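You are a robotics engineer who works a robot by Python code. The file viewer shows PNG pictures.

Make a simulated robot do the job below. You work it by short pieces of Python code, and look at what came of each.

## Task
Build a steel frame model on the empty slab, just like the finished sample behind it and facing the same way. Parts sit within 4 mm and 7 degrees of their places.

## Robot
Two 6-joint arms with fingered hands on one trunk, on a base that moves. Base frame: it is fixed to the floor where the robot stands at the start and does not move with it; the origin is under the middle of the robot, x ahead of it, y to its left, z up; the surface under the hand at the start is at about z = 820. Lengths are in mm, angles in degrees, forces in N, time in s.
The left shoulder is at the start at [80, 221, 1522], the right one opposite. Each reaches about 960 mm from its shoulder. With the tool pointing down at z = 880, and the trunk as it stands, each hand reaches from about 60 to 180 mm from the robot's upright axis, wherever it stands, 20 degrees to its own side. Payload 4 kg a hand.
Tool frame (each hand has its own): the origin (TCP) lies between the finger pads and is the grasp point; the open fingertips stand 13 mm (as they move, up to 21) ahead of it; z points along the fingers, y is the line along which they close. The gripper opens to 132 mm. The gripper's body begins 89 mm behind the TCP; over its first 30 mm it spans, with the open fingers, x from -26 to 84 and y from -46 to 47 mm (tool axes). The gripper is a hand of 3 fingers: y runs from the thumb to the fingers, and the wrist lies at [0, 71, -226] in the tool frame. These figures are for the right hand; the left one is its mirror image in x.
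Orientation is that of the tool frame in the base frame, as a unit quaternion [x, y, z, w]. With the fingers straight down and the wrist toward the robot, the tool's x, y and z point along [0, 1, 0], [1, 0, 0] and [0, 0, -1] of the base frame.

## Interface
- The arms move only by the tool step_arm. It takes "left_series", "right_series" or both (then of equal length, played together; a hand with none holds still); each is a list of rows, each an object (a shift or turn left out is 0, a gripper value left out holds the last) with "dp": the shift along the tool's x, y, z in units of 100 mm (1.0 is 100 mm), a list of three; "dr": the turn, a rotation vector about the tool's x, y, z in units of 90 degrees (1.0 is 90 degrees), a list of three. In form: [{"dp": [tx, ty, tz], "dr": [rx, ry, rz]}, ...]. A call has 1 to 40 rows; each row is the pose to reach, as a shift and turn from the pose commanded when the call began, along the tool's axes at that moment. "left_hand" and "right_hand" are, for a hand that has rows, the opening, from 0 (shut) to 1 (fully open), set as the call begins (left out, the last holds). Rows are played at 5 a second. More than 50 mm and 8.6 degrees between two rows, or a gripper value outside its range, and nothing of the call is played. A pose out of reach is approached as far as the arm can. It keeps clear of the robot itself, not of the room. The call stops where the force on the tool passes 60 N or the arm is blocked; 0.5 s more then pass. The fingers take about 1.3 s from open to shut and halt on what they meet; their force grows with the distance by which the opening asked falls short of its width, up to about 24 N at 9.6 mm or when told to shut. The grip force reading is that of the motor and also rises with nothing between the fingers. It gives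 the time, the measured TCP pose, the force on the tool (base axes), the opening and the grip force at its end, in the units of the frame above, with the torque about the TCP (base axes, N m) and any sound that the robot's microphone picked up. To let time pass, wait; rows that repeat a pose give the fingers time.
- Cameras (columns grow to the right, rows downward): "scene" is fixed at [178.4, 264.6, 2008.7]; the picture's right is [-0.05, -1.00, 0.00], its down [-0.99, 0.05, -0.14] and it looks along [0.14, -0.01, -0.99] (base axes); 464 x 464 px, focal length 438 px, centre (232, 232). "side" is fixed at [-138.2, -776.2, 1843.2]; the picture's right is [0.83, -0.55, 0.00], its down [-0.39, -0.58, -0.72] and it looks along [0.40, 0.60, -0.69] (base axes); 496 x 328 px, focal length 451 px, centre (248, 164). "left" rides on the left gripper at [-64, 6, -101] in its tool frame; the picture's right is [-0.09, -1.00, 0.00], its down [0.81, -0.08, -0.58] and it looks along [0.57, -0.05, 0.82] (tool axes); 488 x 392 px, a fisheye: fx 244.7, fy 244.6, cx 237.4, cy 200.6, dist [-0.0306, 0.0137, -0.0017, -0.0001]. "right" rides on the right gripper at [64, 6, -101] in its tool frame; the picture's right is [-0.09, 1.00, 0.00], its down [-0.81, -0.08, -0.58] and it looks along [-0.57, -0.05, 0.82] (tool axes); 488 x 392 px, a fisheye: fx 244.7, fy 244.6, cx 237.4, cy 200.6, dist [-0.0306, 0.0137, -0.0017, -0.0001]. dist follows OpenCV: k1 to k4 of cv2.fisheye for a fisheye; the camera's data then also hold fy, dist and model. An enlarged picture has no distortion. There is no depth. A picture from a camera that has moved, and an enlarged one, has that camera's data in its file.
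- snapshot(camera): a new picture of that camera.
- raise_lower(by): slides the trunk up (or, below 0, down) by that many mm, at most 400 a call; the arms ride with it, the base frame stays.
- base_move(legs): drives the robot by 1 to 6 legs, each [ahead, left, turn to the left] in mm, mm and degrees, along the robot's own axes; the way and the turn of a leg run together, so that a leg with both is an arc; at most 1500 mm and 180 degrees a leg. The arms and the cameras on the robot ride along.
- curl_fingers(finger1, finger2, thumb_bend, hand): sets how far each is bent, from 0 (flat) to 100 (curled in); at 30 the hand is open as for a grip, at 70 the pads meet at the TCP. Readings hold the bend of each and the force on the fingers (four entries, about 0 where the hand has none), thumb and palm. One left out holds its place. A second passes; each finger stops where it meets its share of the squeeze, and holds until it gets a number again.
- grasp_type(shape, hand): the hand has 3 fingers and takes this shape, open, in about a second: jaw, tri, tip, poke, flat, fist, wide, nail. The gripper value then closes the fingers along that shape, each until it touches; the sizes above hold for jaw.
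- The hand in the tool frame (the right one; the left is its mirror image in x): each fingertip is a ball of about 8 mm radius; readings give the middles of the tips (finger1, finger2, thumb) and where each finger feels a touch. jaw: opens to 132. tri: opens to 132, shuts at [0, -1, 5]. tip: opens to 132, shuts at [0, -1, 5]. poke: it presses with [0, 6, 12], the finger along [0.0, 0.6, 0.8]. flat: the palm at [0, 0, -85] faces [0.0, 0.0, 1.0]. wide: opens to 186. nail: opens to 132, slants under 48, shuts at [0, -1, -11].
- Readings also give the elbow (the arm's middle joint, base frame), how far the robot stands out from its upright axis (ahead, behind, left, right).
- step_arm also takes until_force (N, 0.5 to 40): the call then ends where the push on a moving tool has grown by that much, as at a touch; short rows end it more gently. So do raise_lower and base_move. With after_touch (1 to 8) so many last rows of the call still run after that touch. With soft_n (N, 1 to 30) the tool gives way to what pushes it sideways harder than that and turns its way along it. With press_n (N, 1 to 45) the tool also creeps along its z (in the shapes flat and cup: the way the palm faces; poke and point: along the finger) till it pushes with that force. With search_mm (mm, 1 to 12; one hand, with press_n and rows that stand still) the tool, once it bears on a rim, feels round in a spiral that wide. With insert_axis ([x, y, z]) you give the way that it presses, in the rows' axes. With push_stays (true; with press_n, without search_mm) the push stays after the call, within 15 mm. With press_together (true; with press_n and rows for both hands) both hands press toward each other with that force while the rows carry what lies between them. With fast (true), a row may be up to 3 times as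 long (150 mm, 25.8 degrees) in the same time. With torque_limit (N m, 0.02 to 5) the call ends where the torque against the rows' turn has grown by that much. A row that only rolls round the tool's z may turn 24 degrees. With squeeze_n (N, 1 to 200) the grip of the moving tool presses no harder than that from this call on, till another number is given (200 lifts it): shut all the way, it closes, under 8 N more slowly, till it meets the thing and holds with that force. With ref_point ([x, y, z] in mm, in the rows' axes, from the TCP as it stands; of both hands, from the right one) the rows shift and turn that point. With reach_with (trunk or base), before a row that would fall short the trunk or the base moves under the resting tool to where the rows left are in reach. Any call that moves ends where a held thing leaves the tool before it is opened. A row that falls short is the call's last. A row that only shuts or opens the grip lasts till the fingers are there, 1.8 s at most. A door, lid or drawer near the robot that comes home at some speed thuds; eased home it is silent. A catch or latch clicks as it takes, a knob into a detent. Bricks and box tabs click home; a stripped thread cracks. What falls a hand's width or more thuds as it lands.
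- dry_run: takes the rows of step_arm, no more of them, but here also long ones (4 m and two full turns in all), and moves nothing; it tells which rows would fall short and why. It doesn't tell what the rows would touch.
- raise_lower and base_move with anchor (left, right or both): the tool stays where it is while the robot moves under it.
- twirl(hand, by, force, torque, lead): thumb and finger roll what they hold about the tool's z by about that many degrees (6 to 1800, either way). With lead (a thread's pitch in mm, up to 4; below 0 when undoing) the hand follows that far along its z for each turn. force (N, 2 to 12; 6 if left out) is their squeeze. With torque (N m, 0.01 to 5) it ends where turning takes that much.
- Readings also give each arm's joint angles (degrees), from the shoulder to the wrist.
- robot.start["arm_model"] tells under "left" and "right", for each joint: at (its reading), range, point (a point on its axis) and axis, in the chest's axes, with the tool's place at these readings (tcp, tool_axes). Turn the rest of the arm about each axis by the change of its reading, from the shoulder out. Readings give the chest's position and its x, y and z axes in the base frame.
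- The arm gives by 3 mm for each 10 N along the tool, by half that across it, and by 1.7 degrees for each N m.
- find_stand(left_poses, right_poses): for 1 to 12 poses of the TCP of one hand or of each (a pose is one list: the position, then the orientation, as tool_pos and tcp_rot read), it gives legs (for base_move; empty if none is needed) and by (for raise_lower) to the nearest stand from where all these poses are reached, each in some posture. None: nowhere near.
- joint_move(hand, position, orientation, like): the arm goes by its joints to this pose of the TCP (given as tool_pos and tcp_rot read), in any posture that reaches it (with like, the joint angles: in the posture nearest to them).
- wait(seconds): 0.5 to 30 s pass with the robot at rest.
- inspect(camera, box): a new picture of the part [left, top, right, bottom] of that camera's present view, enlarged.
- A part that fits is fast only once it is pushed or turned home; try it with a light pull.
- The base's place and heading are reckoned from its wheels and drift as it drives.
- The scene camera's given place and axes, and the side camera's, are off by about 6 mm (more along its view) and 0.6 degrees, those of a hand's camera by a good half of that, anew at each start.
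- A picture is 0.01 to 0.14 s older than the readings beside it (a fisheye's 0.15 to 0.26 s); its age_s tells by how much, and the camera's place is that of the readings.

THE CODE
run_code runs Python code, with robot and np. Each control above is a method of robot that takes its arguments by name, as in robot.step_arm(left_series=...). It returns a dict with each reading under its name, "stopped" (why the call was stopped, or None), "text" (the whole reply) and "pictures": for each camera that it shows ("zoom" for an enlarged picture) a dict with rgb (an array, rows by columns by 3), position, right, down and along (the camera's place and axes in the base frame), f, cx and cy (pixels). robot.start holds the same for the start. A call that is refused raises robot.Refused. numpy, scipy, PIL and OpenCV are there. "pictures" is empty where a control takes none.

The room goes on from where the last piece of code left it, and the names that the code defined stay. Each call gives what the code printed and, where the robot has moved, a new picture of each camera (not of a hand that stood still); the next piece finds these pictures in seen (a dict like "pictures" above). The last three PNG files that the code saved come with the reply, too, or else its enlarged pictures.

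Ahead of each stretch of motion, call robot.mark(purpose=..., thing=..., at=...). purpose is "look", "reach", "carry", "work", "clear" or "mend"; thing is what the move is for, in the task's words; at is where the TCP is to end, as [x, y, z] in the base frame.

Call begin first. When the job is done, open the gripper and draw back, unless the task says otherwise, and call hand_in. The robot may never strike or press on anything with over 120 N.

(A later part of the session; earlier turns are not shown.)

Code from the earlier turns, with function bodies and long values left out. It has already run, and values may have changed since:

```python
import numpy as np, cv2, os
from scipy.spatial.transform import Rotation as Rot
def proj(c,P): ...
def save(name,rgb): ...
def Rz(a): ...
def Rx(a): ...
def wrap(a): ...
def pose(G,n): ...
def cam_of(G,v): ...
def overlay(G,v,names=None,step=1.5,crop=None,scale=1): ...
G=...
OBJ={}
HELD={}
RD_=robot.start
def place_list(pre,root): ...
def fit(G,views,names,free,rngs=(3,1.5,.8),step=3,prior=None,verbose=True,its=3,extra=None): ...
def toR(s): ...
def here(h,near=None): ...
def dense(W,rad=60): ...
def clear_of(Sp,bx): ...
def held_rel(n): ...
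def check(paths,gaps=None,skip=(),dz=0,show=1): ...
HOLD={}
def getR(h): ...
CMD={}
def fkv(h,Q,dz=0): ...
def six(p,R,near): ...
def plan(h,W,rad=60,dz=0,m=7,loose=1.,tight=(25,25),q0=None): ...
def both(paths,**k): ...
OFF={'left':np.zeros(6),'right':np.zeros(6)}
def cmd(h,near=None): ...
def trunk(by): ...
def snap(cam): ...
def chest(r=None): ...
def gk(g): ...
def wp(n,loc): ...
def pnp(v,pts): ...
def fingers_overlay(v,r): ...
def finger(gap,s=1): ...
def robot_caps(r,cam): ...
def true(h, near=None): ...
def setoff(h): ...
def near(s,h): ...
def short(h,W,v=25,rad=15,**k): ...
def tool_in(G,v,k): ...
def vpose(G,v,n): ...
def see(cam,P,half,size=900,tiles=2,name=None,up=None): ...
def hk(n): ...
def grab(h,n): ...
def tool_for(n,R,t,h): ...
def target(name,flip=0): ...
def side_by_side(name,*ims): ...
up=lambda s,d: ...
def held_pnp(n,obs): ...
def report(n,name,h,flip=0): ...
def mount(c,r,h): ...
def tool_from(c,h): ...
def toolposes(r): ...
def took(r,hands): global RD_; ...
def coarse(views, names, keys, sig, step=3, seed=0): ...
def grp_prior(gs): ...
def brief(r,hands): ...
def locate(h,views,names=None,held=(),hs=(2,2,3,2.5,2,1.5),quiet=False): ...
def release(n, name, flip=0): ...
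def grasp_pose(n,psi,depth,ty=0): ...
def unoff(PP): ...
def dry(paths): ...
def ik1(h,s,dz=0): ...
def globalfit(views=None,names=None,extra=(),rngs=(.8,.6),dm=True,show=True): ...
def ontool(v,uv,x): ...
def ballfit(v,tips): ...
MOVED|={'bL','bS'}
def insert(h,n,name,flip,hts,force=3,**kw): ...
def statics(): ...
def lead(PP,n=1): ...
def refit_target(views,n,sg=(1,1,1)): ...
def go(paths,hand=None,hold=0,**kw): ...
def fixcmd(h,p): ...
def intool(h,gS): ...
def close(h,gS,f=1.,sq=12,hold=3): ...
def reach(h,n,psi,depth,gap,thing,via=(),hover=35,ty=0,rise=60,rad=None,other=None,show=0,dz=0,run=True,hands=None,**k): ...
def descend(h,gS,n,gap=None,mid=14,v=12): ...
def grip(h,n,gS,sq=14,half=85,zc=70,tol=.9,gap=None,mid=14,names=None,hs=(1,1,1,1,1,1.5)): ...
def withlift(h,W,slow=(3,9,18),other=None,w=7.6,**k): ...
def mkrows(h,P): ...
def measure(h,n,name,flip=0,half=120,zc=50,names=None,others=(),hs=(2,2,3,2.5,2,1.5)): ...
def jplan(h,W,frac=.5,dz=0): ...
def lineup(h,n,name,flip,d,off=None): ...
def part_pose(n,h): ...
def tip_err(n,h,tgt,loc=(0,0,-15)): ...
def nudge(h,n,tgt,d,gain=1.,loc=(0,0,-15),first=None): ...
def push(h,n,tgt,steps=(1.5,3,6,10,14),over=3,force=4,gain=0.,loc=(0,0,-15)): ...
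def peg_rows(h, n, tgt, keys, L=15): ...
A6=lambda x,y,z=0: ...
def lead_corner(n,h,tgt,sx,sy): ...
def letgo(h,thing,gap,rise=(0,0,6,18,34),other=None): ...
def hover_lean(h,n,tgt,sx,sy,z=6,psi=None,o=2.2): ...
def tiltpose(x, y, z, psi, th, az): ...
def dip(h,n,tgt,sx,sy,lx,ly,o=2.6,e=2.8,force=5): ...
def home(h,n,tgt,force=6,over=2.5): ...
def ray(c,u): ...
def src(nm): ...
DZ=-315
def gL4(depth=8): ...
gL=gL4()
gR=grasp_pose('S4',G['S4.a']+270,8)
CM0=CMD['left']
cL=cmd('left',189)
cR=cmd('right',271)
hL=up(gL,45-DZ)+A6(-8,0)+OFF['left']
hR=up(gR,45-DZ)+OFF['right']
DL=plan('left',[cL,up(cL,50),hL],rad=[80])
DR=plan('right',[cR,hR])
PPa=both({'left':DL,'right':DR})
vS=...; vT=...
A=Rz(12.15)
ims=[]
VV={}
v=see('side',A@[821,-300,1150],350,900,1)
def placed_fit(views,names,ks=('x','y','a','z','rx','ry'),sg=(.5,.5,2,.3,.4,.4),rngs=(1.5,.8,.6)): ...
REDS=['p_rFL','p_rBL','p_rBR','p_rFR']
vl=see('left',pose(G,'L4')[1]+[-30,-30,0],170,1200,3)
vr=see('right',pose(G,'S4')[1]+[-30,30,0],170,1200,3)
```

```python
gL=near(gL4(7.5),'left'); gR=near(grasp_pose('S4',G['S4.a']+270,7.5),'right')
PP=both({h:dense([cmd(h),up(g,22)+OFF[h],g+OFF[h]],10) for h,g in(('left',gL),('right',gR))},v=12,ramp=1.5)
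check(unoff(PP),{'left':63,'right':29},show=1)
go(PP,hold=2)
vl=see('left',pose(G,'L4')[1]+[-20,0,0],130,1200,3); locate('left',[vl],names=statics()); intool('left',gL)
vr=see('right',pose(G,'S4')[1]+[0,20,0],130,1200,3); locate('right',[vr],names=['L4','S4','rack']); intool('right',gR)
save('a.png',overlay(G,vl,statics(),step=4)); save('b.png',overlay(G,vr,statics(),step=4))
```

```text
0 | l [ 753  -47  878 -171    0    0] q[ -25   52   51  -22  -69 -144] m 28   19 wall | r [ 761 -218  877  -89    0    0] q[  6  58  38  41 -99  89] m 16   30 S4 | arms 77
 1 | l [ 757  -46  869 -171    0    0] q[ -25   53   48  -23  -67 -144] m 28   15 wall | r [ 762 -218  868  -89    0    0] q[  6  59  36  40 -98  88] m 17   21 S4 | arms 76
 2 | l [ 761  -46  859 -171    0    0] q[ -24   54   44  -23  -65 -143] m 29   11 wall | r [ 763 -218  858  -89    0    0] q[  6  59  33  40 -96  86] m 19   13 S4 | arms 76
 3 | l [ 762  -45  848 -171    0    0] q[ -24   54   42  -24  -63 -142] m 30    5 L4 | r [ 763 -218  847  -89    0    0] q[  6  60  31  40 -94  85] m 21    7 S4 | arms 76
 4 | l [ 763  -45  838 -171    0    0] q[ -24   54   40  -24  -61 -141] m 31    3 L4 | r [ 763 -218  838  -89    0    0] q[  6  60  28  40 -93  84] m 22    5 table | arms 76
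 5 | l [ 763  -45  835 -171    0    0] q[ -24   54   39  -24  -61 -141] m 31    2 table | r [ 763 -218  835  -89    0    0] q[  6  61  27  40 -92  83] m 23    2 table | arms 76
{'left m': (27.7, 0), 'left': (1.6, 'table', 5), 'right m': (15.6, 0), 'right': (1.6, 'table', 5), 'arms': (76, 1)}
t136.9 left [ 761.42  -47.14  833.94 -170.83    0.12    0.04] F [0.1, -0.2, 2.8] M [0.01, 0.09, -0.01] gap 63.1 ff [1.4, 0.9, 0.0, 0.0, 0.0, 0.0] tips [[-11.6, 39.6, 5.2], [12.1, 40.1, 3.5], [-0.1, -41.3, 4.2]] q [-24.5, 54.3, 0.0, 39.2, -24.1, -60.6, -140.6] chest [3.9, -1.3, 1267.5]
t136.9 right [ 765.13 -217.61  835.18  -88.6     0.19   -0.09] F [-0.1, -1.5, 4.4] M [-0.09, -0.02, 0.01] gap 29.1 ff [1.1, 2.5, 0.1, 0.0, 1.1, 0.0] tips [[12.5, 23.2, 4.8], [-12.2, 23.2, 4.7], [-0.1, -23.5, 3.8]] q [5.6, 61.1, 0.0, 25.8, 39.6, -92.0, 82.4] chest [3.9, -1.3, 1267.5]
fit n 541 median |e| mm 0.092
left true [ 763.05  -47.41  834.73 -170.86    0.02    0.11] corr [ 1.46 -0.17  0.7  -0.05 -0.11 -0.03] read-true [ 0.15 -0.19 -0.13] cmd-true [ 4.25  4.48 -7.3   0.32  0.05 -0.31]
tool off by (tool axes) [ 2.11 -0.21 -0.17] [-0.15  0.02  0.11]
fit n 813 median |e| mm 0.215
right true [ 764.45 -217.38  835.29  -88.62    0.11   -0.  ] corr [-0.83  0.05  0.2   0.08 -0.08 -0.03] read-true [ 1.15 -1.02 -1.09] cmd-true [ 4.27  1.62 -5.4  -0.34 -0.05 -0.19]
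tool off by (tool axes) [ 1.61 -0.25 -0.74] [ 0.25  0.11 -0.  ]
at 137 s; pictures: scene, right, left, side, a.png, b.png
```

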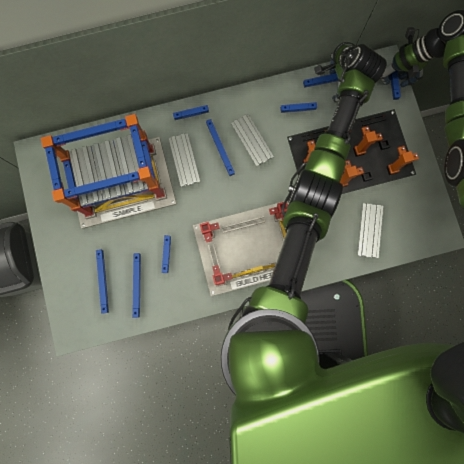

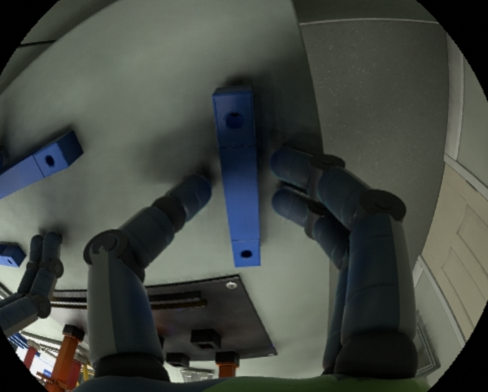

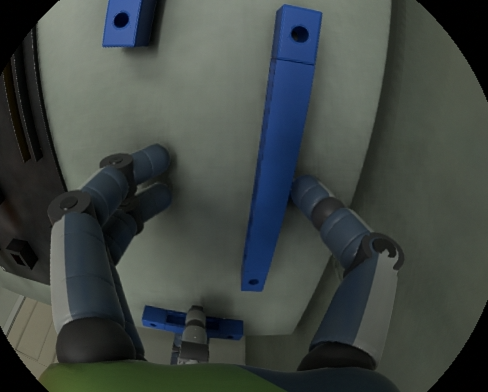

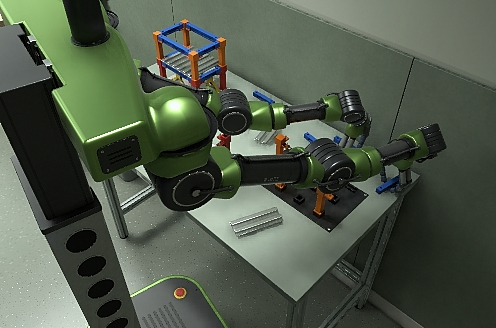

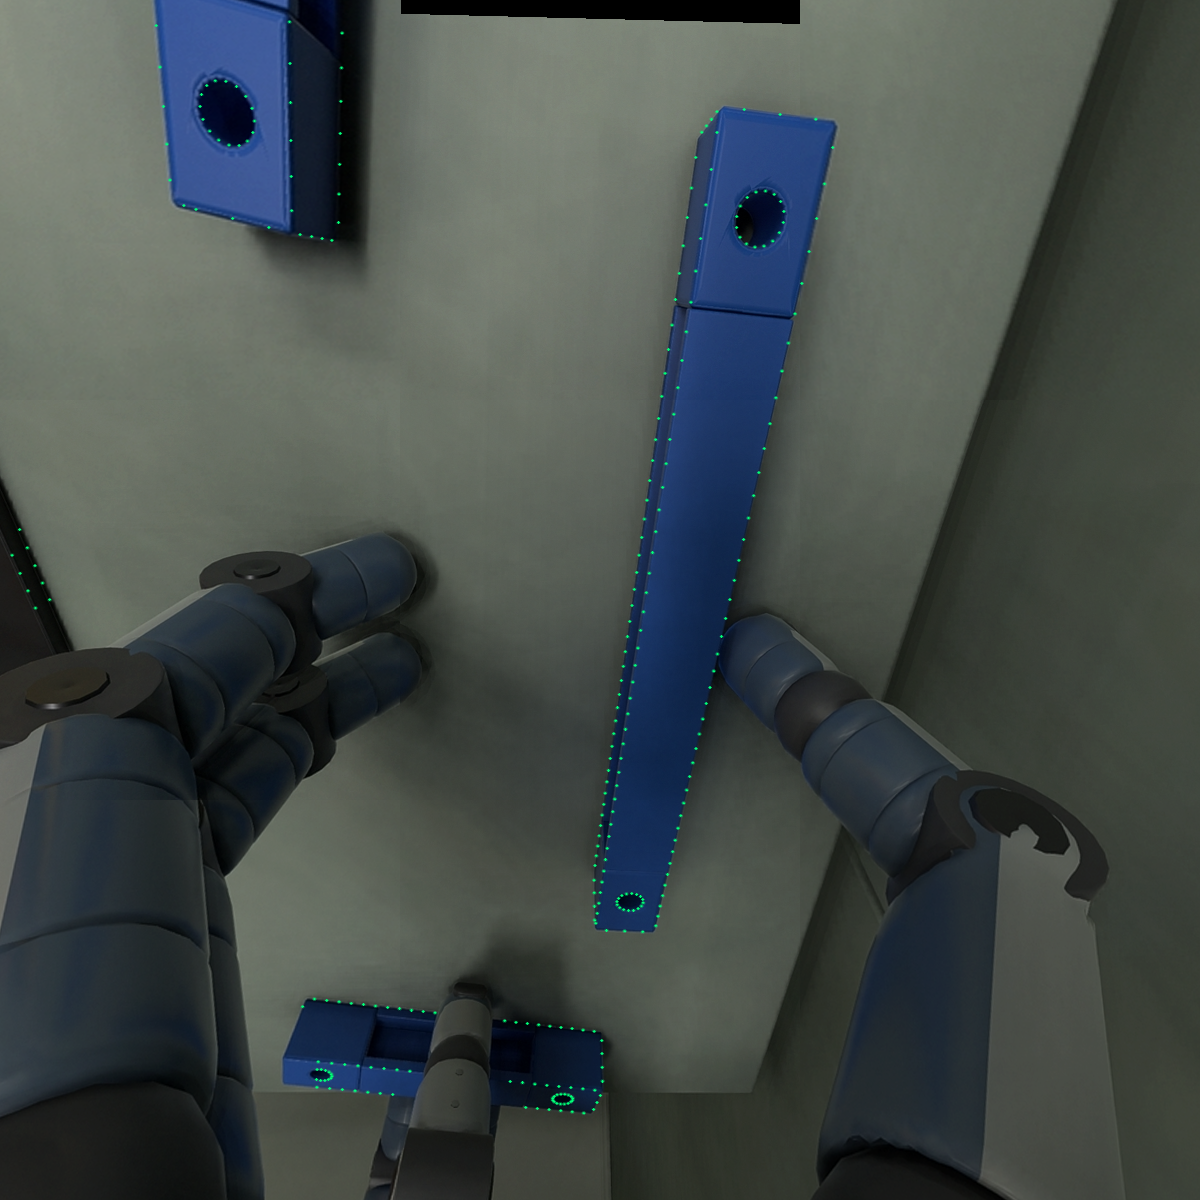

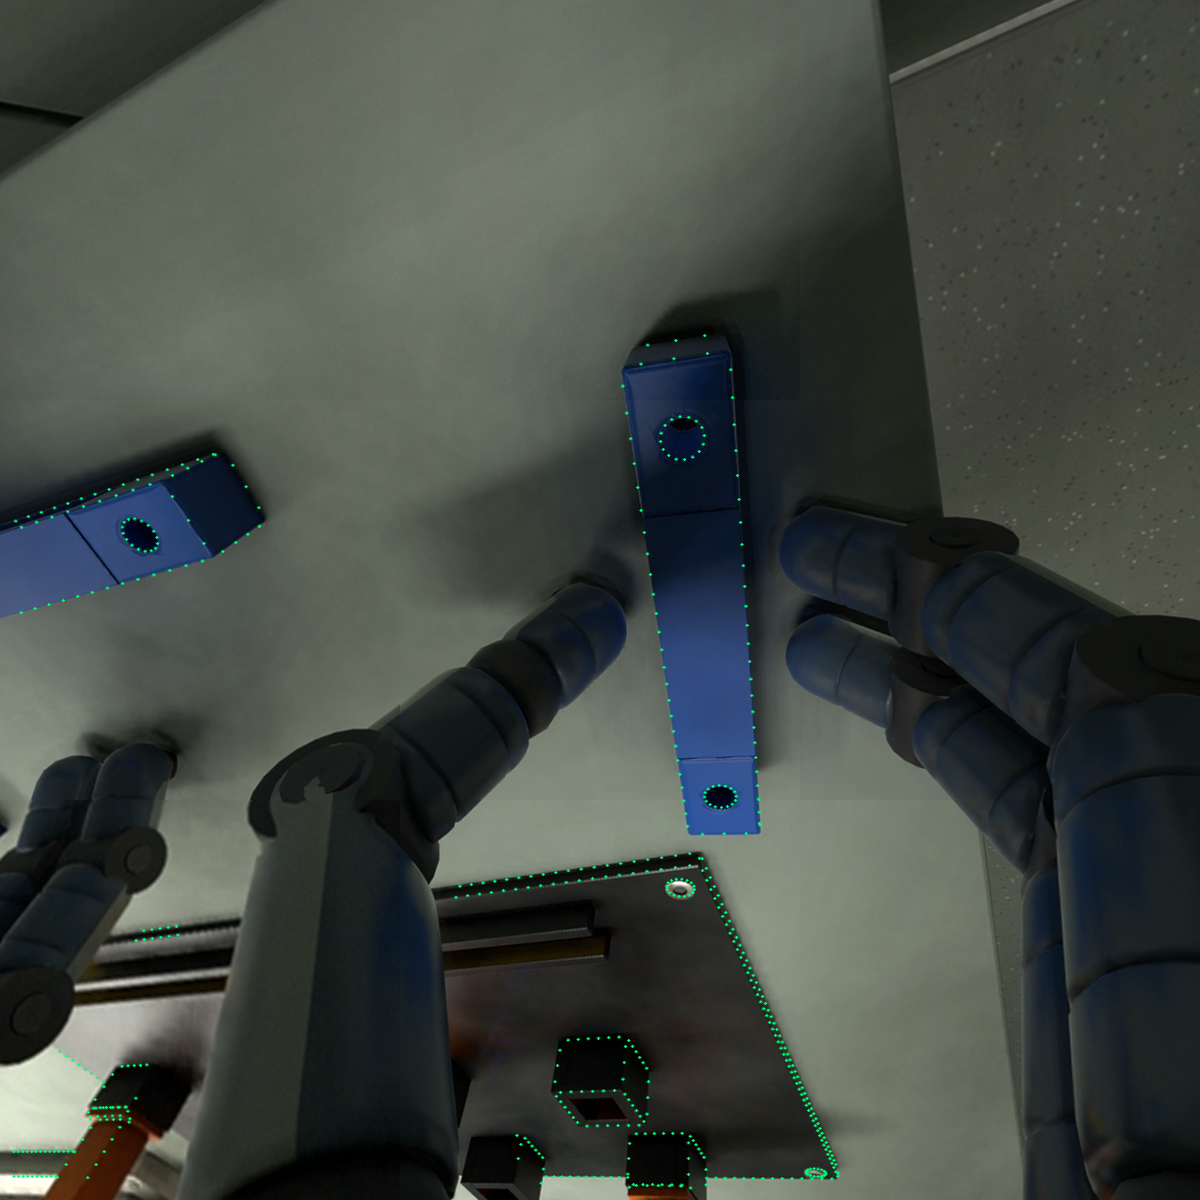

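```python
PP={'left':np.array([cmd('left')+[0,1.0,2.4,0,0,0]]),'right':np.array([cmd('right')+[-.5,0,2.4,0,0,0]])}
go(PP,hand={'left':0,'right':0},hold=3,squeeze_n=14)
vl=see('left',pose(G,'L4')[1]+[-20,0,0],130,1200,3); vr=see('right',pose(G,'S4')[1]+[0,20,0],130,1200,3)
save('a.png',overlay(G,vl,statics(),step=4)); save('b.png',overlay(G,vr,statics(),step=4))
```

```text
t139.3 left [ 763.41  -45.09  836.24 -170.86   -0.01    0.03] F [-0.1, -0.4, 0.0] M [-0.01, -0.02, -0.02] gap 8.1 ff [1.1, 1.2, 0.1, 0.0, 1.9, 0.1] tips [[-12.5, 11.6, 5.7], [11.3, 10.7, 5.7], [0.1, -14.7, 3.5]] q [-24.4, 53.7, 0.0, 40.8, -23.9, -61.3, -141.1] chest [5.7, -0.7, 1267.4]
t139.3 right [ 764.32 -216.96  833.85  -88.51   -0.     -0.14] F [-0.9, 0.5, -0.4] M [0.03, 0.03, -0.02] gap 8.1 ff [8.6, 8.0, 0.0, 0.0, 14.1, 0.0] tips [[12.1, 10.8, 4.6], [-11.9, 11.4, 4.8], [-0.9, -11.5, 2.3]] q [5.6, 59.6, 0.0, 28.9, 39.8, -93.3, 83.5] chest [5.7, -0.7, 1267.4]
at 139 s; pictures: scene, right, left, side, a.png, b.png
```

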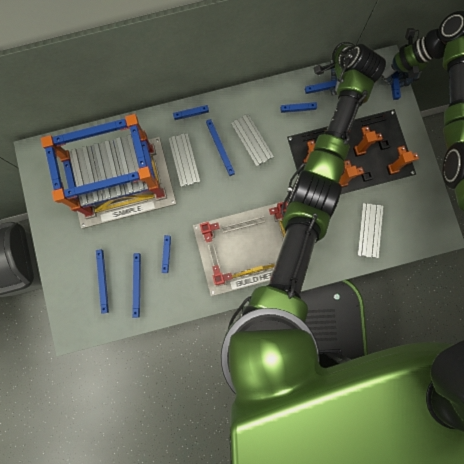

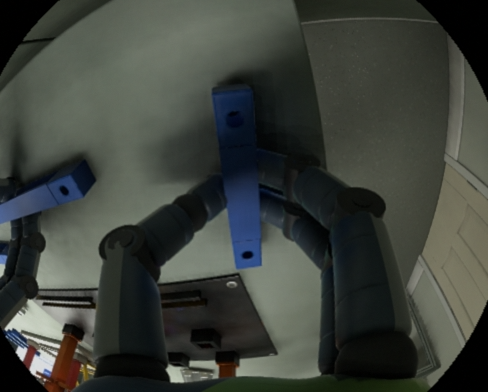

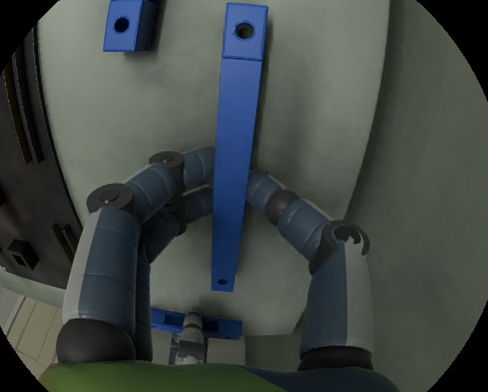

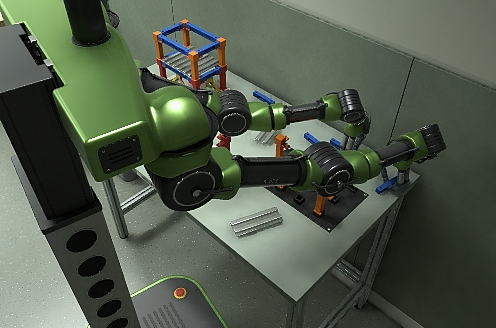

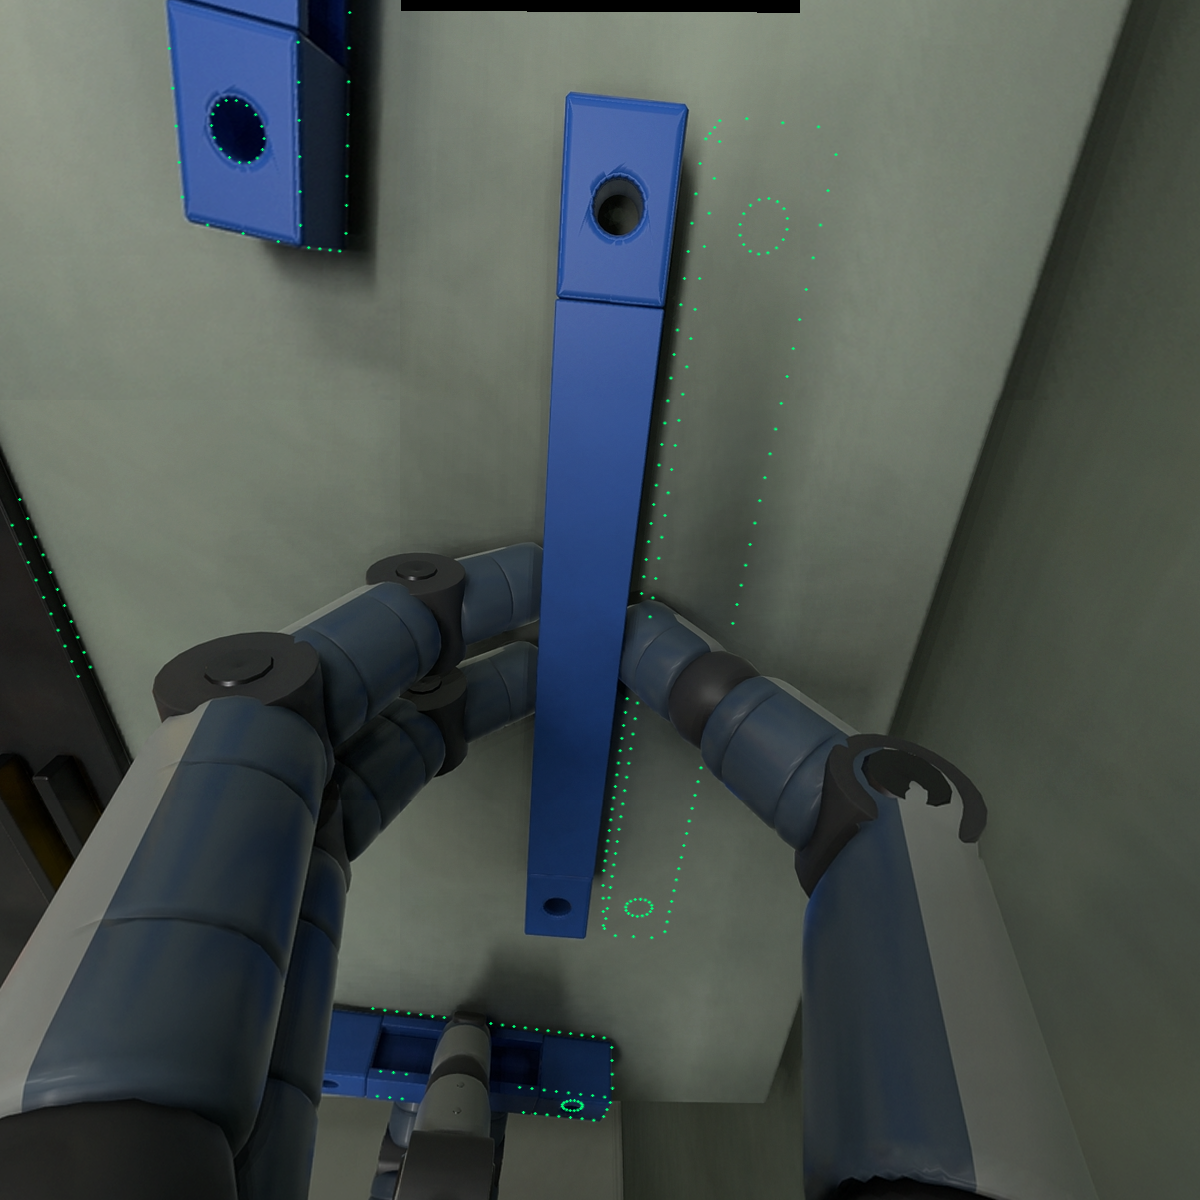

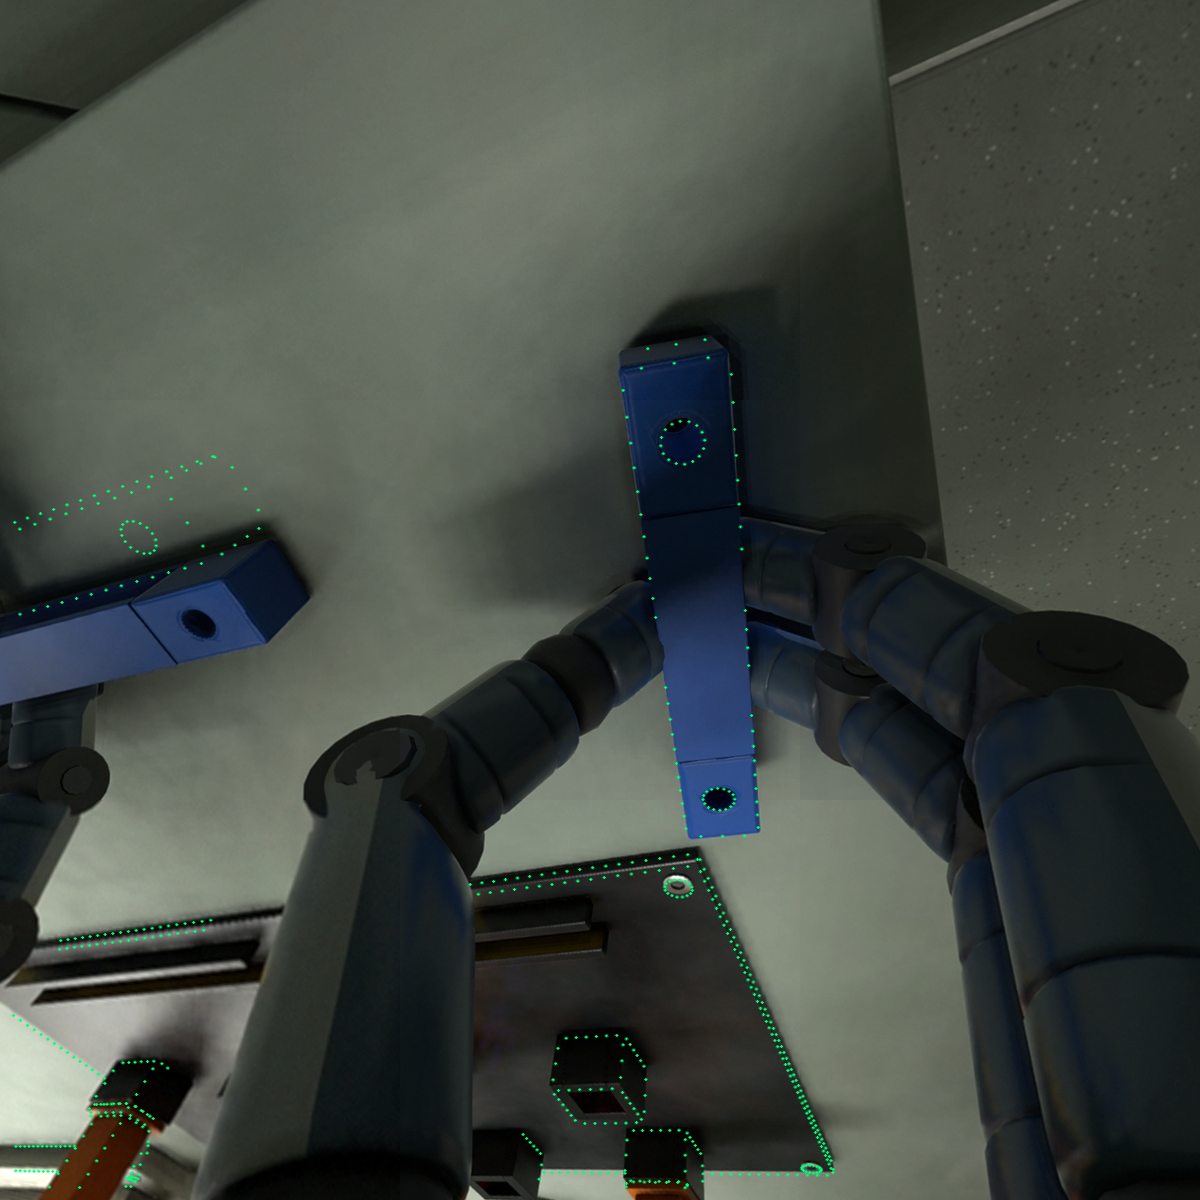

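```python
r=robot.snapshot(camera='left'); print(r['text'][:1500])
MOVED|={'L4','S4'}
def inhand(h,n,v,hs=(2,2,2,4,2,2),centre=False):
    grab(h,n); ks=hk(n)
    if centre: G[ks[1]]=0.
    v['held']=dict(HOLD); coarse([v],[n],ks,hs,step=2); sd=fit(G,[v],[n],ks,rngs=(1,.6,.5),step=1.5); print(n,'held',np.array([G[k] for k in ks]),'sd',np.array([sd[k] for k in ks]))
locate('left',[vl],names=['S3','rack']); inhand('left','L4',vl,centre=True)
locate('right',[vr],names=['rack']); inhand('right','S4',vr)
save('a.png',overlay(G,vl,['L4'],step=4)); save('b.png',overlay(G,vr,['S4'],step=4))
```

```text
taken
fit n 101 median |e| mm 0.150
left true [ 763.16  -45.29  835.97 -170.86   -0.01    0.03] corr [-0.26 -0.2  -0.27  0.   -0.    0.  ] read-true [-0.26  0.49 -0.37] cmd-true [ 4.14  3.36 -6.14  0.31  0.08 -0.23]
in hand [ -0.1  -20.34  15.91]
fit n 268 median |e| mm 0.035
L4 held [-0.31  0.07 14.6   1.47 -0.15 -0.03] sd [0.06 0.36 0.17 1.22 0.16 0.02]
fit n 619 median |e| mm 0.224
right true [ 762.22 -216.67  834.42  -88.54   -0.02   -0.11] corr [-2.15  0.23  0.59  0.02 -0.03 -0.04] read-true [-0.32 -0.23 -0.32] cmd-true [ 6.    0.91 -2.13 -0.42  0.08 -0.08]
in hand [ 0.63  1.02 14.35]
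fit n 186 median |e| mm 0.046
S4 held [-0.7  -0.88 12.85  5.56  0.49 -0.24] sd [0.12 0.36 0.22 1.22 0.21 0.05]
at 139 s; pictures: a.png, b.png
```

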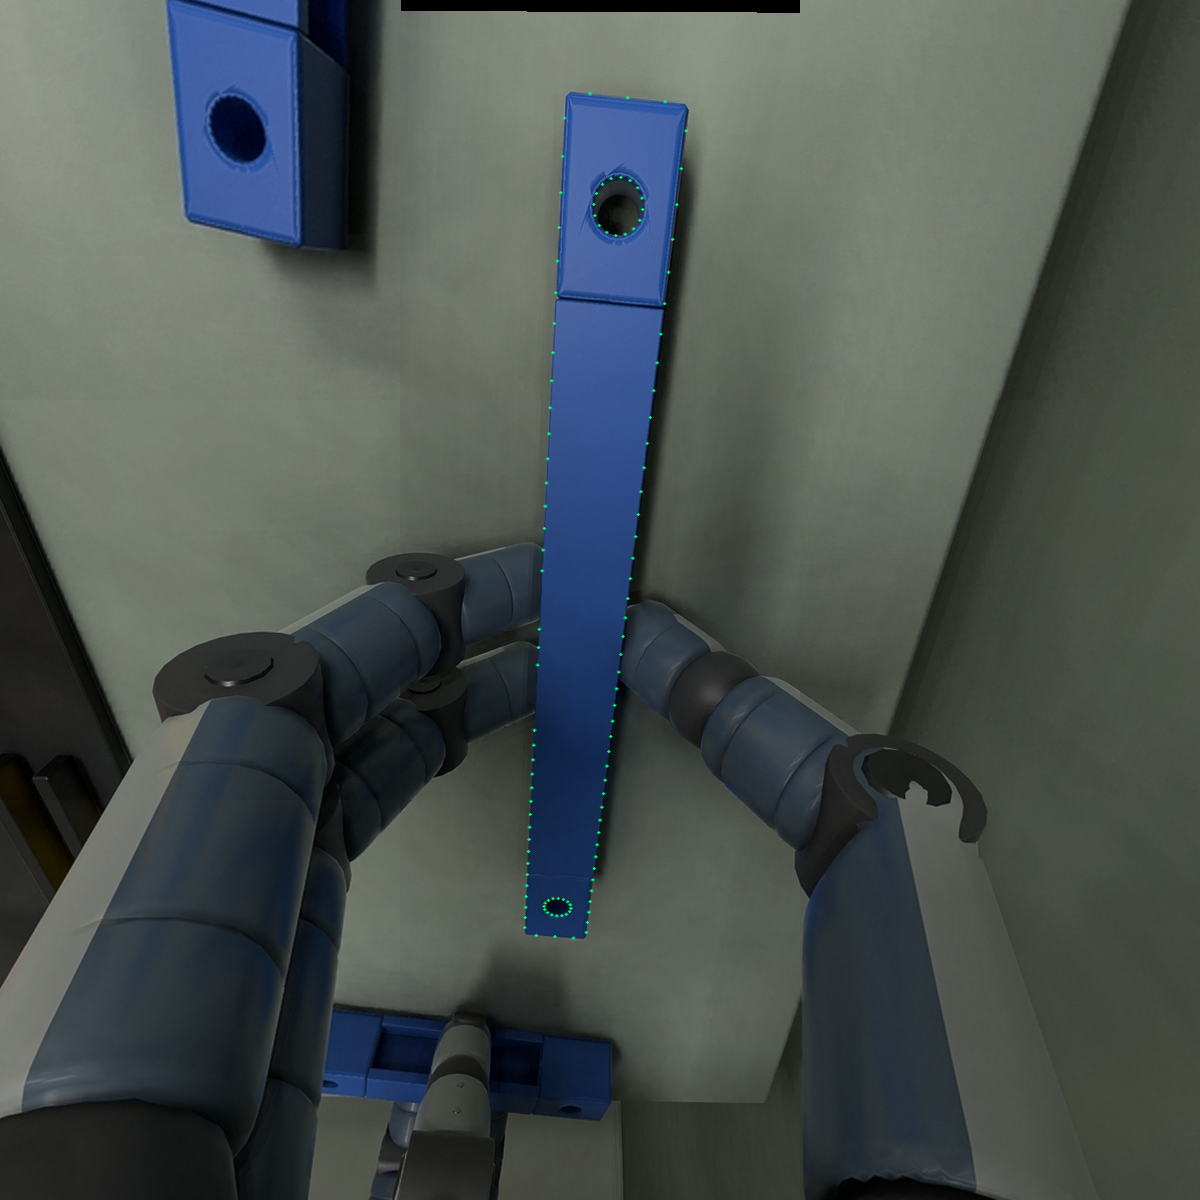

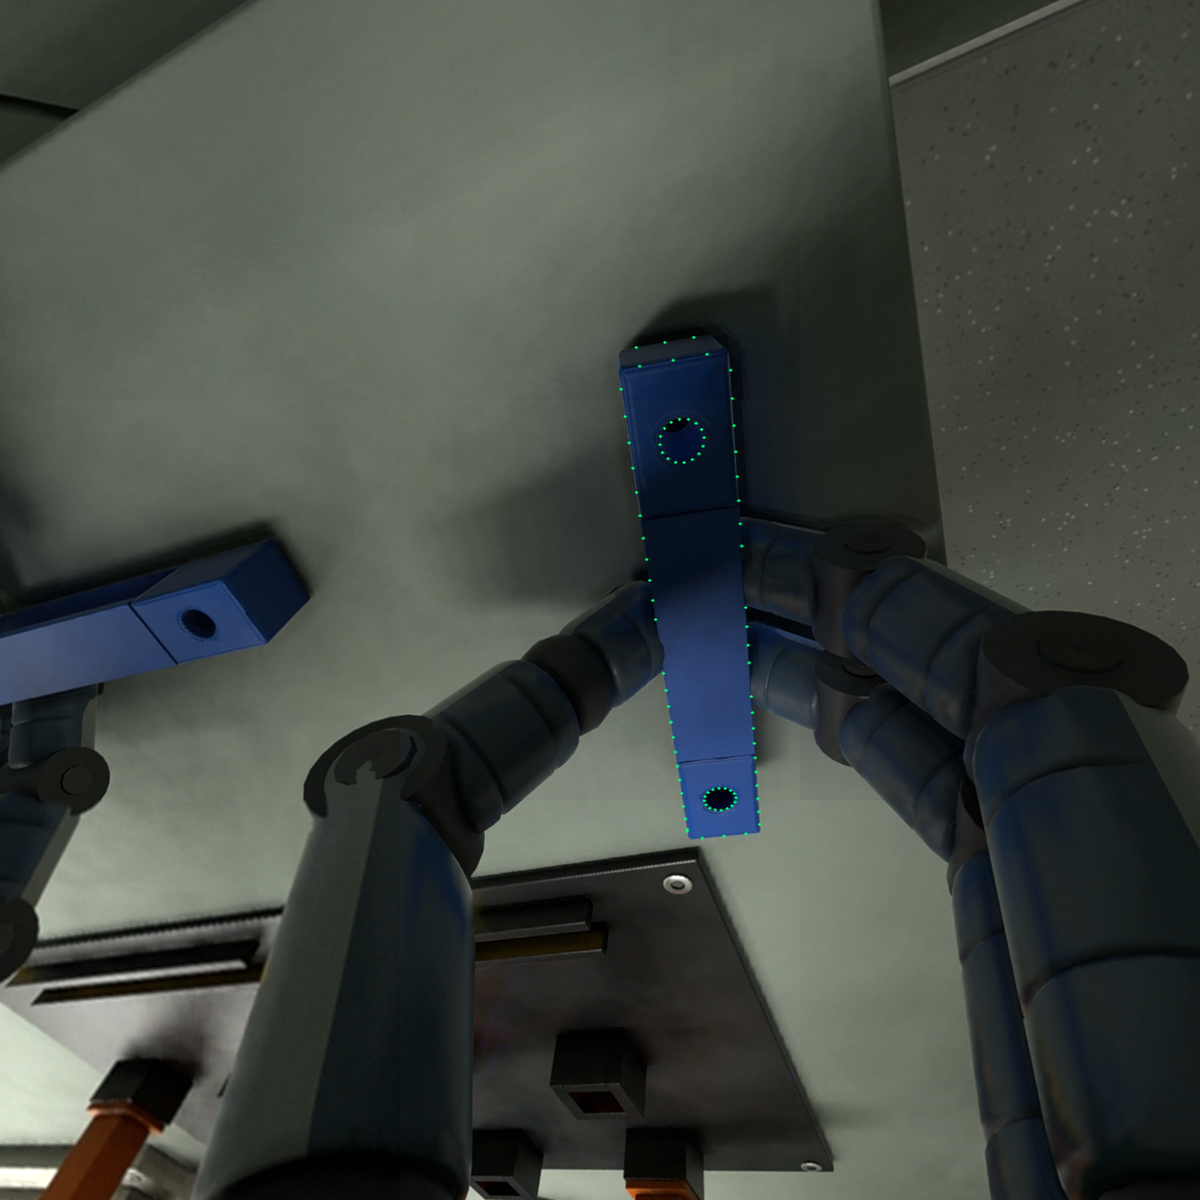

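```python
zc=RD_['chest position'][2]; LV=[1585,1540,1500,1460,1420,1380]
def place_pose(name,psi,depth=None):
    k=place_list('','slab')[name][0]; R,t=target(name); top=dict(red=G['cT'],org=G['cT'],L=G['mH'],S=G['mH'],deck=G['k2'])[k]
    return np.array([*(t+[0,0,top-(depth or dict(L=6.5,S=6.5,org=7,deck=0)[k])+4.5]),psi,0,0])
def row(lbl,h,s,ups=(0,30)):
    print('%-16s'%lbl,h[0],' '.join('%4.0f/%4.0f'%tuple(ik1(h,up(s,u),z-zc)[1] for u in ups) for z in LV))
print(' '*19,LV); a=G['slab.a']
for nm in('1B','1F','1L','1R','kL','kM','kR','2B','2F','2L','2R'):
    base=0 if nm[1] in 'BF' and nm[0]!='k' else 90
    for h in('left','right'):
        for ps in(a+base,a+base+180):
            s=place_pose(nm,ps)
            if max(ik1(h,s,z-zc)[1] for z in LV)>0: row('%s %d'%(nm,ps),h,s)
for n in('L1','L2','L3','S1','S2','S3','K1','K2','K3'):
    for h in('left','right'):
        for ps in(G[n+'.a']+90,G[n+'.a']+270):
            s=grasp_pose(n,ps,6 if n[0]!='K' else 0)
            if max(ik1(h,s,z-zc)[1] for z in LV)>0: row('%s %d'%(n,ps%360),h,s)
```

```text
[1585, 1540, 1500, 1460, 1420, 1380]
1B 192           l    9/   7    7/   6    6/   5    4/   4    3/   2    2/   0
1B 12            r   18/   7    4/  -2   -3/  -8  -10/ -14  -15/ -19  -20/ -23
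1B 192           r   43/  43   43/  42   40/  36   35/  31   30/  26   24/  21
1F 192           l   22/  21   18/  13   11/   6    4/  -1   -3/  -7   -9/ -13
1F 12            r    6/   1   -1/  -5   -7/ -11  -12/ -15  -16/ -20  -21/ -24
1F 192           r   29/  29   29/  29   29/  26   24/  21   19/  15   14/  10
1L 102           l    7/   3    1/  -3   -4/  -8   -9/ -13  -15/ -19  -20/ -23
1L 282           l    7/   7    7/   7    7/   7    7/   4    3/  -2   -3/  -7
1L 102           r  -99/ -99  -99/  10    4/  -4   -6/ -12  -13/ -18  -19/ -23
1L 282           r   41/  37   36/  33   33/  30   30/  28   27/  25   25/  23
1R 102           l   22/  22   22/  22   22/  17   16/  12   10/   6    5/   2
1R 282           r   46/  42   40/  36   34/  30   29/  24   23/  19   17/  13
kL 102           l    5/   5    5/   2    0/  -4   -5/  -9  -11/ -15  -16/ -20
kL 282           l   15/  11    9/   5    4/   0   -1/  -5   -7/ -11  -12/ -16
kL 102           r   12/   2   -1/  -7   -9/ -14  -15/ -19  -21/ -25  -26/ -29
kL 282           r   40/  37   36/  34   33/  31   30/  28   28/  26   25/  22
kM 102           l    3/   3    3/   3    3/   4    5/   0   -1/  -5   -7/ -11
kM 282           l    6/   2    0/  -4   -5/  -9  -10/ -14  -16/ -20  -21/ -24
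kM 102           r    1/  -5   -7/ -12  -14/ -18  -19/ -23  -24/ -28  -29/ -32
kM 282           r   43/  41   39/  37   36/  34   33/  29   28/  23   22/  18
kR 102           l   11/  11   11/  11   11/  11   11/   8    7/   3    2/  -3
kR 282           r   47/  43   41/  36   35/  31   29/  25   24/  19   18/  14
2B 192           l    5/   4    4/   3    3/   2    1/  -2   -3/  -6   -7/  -9
2B 192           r   38/  34   32/  28   26/  23   21/  18   16/  13   12/   8
2F 192           l    8/   3    0/  -5   -6/ -11  -12/ -17  -18/ -22  -24/ -27
2F 192           r   27/  23   21/  17   16/  12   11/   7    6/   2    1/  -2
2L 282           l    7/   7    5/   1   -1/  -5   -7/ -11  -13/ -17  -18/ -22
2L 282           r   31/  29   28/  26   26/  24   24/  22   21/  20   19/  15
2R 102           l   19/  15   12/   9    7/   4    3/  -0   -1/  -6   -8/ -13
2R 282           r   32/  27   25/  21   20/  15   14/  10    8/   4    2/  -2
L1 94            l   16/  11    7/   0   -2/  -7   -9/ -14  -16/ -20  -22/ -26
L1 274           l   31/  29   28/  27   27/  26   26/  25   25/  23   22/  21
L2 88            l    8/   2   -1/  -6   -8/ -13  -15/ -19  -21/ -26  -27/ -32
L2 268           l   17/  15   14/  13   13/  12   12/  12   12/  12   12/  13
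L3 110           l  -99/  35   42/  38   37/  32   31/  27   25/  21   20/  17
L3 290           l  -99/ -99   24/  26   24/  19   17/  13   11/   7    6/   2
S1 84            l   10/   4    2/  -3   -5/  -9  -11/ -16  -17/ -21  -23/ -27
S1 264           l   15/  13   12/  11   10/  10   10/   9    9/  10   10/  11
S1 264           r  -99/ -99  -99/ -99  -99/ -99  -99/ -99  -99/  13   12/  10
S3 182           l  -99/ -99  -99/ -99   22/  22   21/  18   17/  15   15/  13
S3 182           r  -99/ -99  -99/ -99  -99/ -99  -99/  25   30/  26   25/  22
K1 102           l  -99/  26   33/  27   25/  20   19/  14   13/   9    8/   4
K1 282           l  -99/  37   39/  34   32/  28   27/  22   21/  17   16/  13
K2 117           l   23/  41   47/  48   46/  42   40/  36   35/  31   30/  26
K2 297           l  -99/ -99  -99/  22   21/  13   11/   6    5/   0   -1/  -5
K3 79            l   59/  57   54/  50   49/  45   43/  39   38/  33   32/  28
K3 259           l   19/  12    9/   4    2/  -2   -4/  -8  -10/ -14  -15/ -19
K3 79            r   14/   9    7/   2    1/  -3   -5/  -9  -10/ -15  -16/ -20
K3 259           r   25/  25   25/  25   25/  25   25/  25   25/  23   21/  17
at 139 s; pictures: none, as the robot has not moved
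```

```python
PINS={'F':(('FL',(0,-1)),('FR',(1,0))),'B':(('BL',(1,0)),('BR',(0,-1))),'L':(('FL',(1,0)),('BL',(0,-1))),'R':(('FR',(0,-1)),('BR',(1,0)))}
def pins(name):
    out=[]
    for c,(a,b) in PINS[name[1]]:
        R,t=pose(G,'p_'+('r' if name[0]=='1' else 'o')+c); out.append(t+R@[a*G['pd'],b*G['pd'],(G['b1']+G['p1'])/2+2])
    return np.array(out)
def beam_target(name,flip=0):
    R,t=target(name,flip); p=pins(name); d=p[1]-p[0]; d=d*np.sign(d@R[:,0]); a=np.degrees(np.arctan2(d[1],d[0])); m=p.mean(0)
    return Rz(a),np.array([m[0],m[1],t[2]])
def flip_for(n,h,name,psi):
    return min((0,180),key=lambda f:abs(wrap(tool_for(n,*target(name,f),h)[3]-psi)))
for nm in('1F','1B','1L','1R'):
    p=pins(nm); print(nm,np.linalg.norm((p[1]-p[0])[:2]),Rz(G['slab.a']).T@(beam_target(nm)[1]-target(nm)[1]))
robot.mark(purpose='carry',thing='a long and a short beam',at=[float(x) for x in here('left')[:3]+[0,0,235]])
r=trunk(235)
vl=see('left',here('left')[:3]+[0,0,-8],110,1200,3); vr=see('right',here('right')[:3]+[0,0,-8],80,1000,2)
ws=[see(c,here(h)[:3]+[0,0,-8],100,800,1) for h,c in(('left','side'),('right','side'))]
for n,v,w in(('L4',vl,ws[0]),('S4',vr,ws[1])):
    ks=hk(n); coarse([v],[n],ks,(1,1,1,3,1,1),step=2); sd=fit(G,[v],[n],ks,rngs=(1,.6,.5),step=1.5); print(n,'held',np.array([G[k] for k in ks]),'sd',np.array([sd[k] for k in ks]))
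side_by_side('a.png',overlay(G,vl,['L4'],step=4),overlay(G,vr,['S4'],step=4)); side_by_side('b.png',overlay(G,ws[0],['L4'],step=4),overlay(G,ws[1],['S4'],step=4))
```

```text
1F 148.5043136697726 [-0.26 -0.04  0.  ]
1B 147.8838673603004 [ 0.13 -0.42  0.  ]
1L 77.9444977547601 [-0.27 -0.13  0.  ]
1R 78.3215650759481 [ 0.1  -0.48  0.  ]
t142.7 left [ 762.95  -45.17 1071.28 -170.79    0.05    0.25] F [-0.2, -0.8, -0.8] M [-0.02, -0.01, -0.01] gap 9.2 ff [8.0, 7.9, 0.0, 0.1, 14.4, 0.0] tips [[-12.1, 10.8, 4.5], [11.2, 10.6, 4.3], [0.1, -10.9, 3.1]] q [-24.5, 53.5, 0.0, 41.5, -23.8, -61.8, -141.3] chest [5.8, -2.5, 1500.1]
t142.7 right [ 764.83 -217.89 1069.09  -88.66   -0.01   -0.08] F [-0.9, 0.6, 0.5] M [0.03, 0.01, 0.01] gap 8.4 ff [8.5, 8.0, 0.0, 0.0, 15.5, 0.1] tips [[11.6, 10.0, 4.6], [-12.1, 9.4, 5.3], [-0.9, -11.5, 2.3]] q [5.7, 59.5, 0.0, 29.6, 39.8, -93.7, 83.8] chest [5.8, -2.5, 1500.1]
trunk moved 232.69999999999982
fit n 352 median |e| mm 0.032
L4 held [-0.51 -0.61 12.54  5.63 -0.41 -0.01] sd [0.08 0.04 0.19 0.13 0.16 0.02]
fit n 237 median |e| mm 0.068
S4 held [-0.88 -1.67 13.11  7.16 -0.26 -0.25] sd [0.11 0.05 0.2  0.18 0.21 0.04]
at 143 s; pictures: scene, right, left, side, b.png
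```

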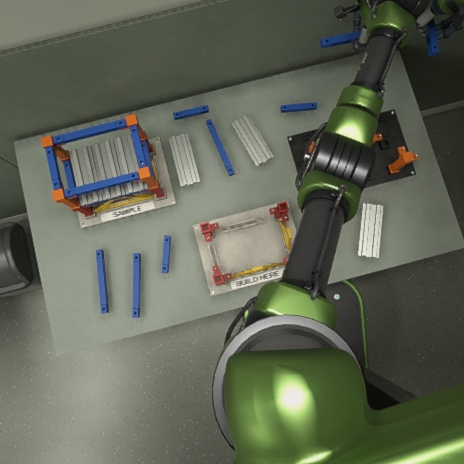

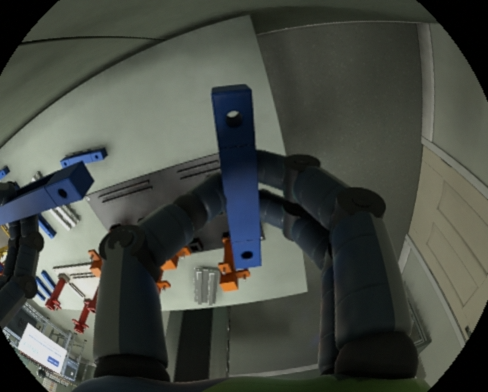

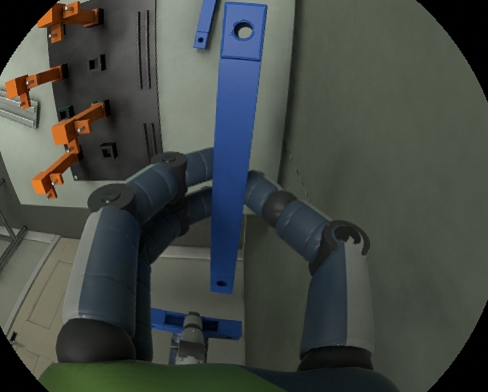

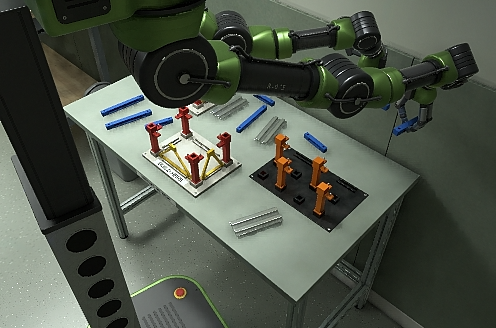

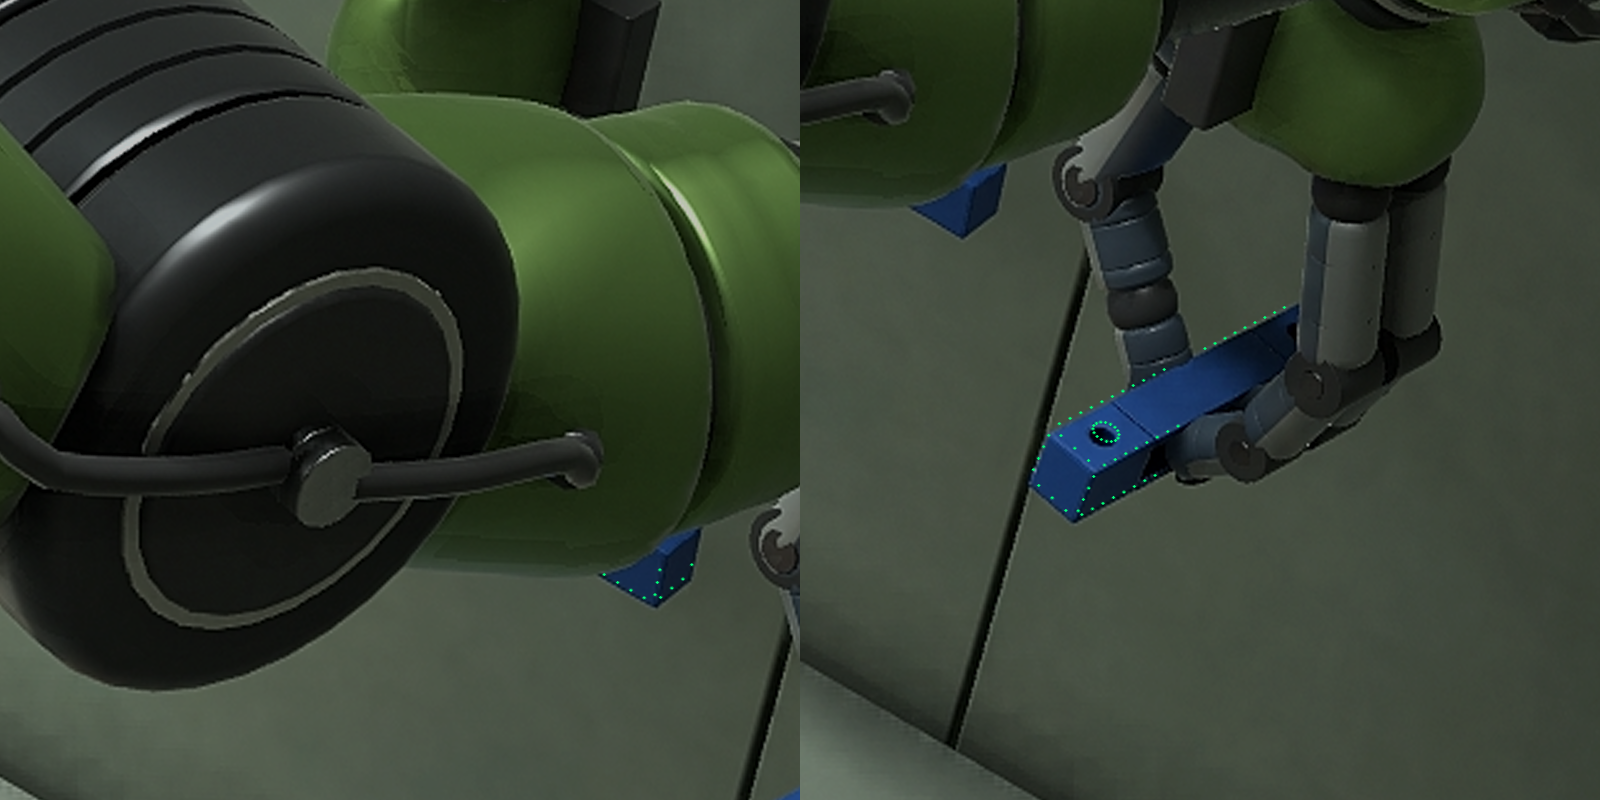

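```python
def hole_roll(n,v,verbose=True):
    d=G['dL'] if OBJ[n]['kind']=='L' else G['dS']; H=G['mH']; c=cam_of(G,v); eye=np.array(c['position']); R,t=vpose(G,v,n); e=R.T@(eye-t)
    x0=d*np.sign(e[0]); an=np.radians(np.arange(0,360,6)); P0=np.c_[x0+G['mr']*np.cos(an),G['mr']*np.sin(an),0*an]; T=np.c_[-np.sin(an),np.cos(an),0*an]
    def pts(a,dx=0): return ((P0+[dx,0,0]-[0,0,H])@Rx(a).T+[0,0,H])
    # the bright lens seen through the hole: search roll and a small lengthwise shift
    if 'g' not in v: v['g']=cv2.GaussianBlur(np.sqrt(v['rgb'].astype('f4')+8)*20,(0,0),0.9)
    best=[]
    for a in np.arange(-6,6.01,.25):
        for dx in np.arange(-.6,.61,.2):
            P=pts(a,dx); q=P+(e-P)*((H-P[:,2:3])/(e[2]-P[:,2:3])); ok=np.hypot(q[:,0]-x0,q[:,1])<G['mr']-.35
            if ok.sum()<6: continue
            ctr=P.mean(0); f=lambda s:cv2.remap(v['g'],*[x.astype('f4')[None]-.5 for x in proj(c,(ctr+(P[ok]-ctr)*s)@R.T+t).T],cv2.INTER_LINEAR)[0]
            best.append((np.sqrt(np.linalg.norm(f(.93)-f(1.07),axis=1)).mean(),a,dx,ok.sum()))
    if not best: print('no view through the hole'); return 0
    best.sort(reverse=True); sc,a,dx,k=best[0]
    if verbose: print(n,'roll more by',a,'dx',round(dx,2),'score %.1f median %.1f'%(sc,np.median([b[0] for b in best])),'n',k)
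    return a
def apply_roll(n,a):
    Rr,tr=held_rel(n); H=G['mH']; R2=Rr@Rx(a); t2=tr+Rr@[0,0,H]-R2@[0,0,H]; ks=hk(n)
    for k,x in zip(ks,[*t2,*np.degrees(Rot.from_matrix(R2@HELD[HOLD[n]].T).as_rotvec())]): G[k]=x
ims=[]
for h,n in(('left','L4'),('right','S4')):
    R,t=part_pose(n,h); d=G['dL'] if n[0]=='L' else G['dS']; eye=np.array(snap(h)['position']); x0=d*np.sign((R.T@(eye-t))[0])
    w=see(h,t+R@[x0,0,12],16,600,1); a=hole_roll(n,w); apply_roll(n,a); print(np.array([G[k] for k in hk(n)]))
    im=overlay(G,w,[n],step=2); R,t=vpose(G,w,n)
    for an in np.radians(np.arange(0,360,15)):
        u=proj(cam_of(G,w),t+R@[x0+G['mr']*np.cos(an),G['mr']*np.sin(an),0])[0]; cv2.circle(im,tuple(np.round(u).astype(int)),1,(255,0,0),-1)
    ims.append(im)
side_by_side('a.png',*ims)
```

```text
L4 roll more by 0.25 dx -0.4 score 13.7 median 4.3 n 25
[-0.51 -0.53 12.55  5.38 -0.41 -0.01]
S4 roll more by -2.0 dx -0.2 score 14.9 median 4.7 n 16
[-0.89 -1.06 13.17  5.16 -0.27 -0.25]
at 143 s; pictures: a.png
```

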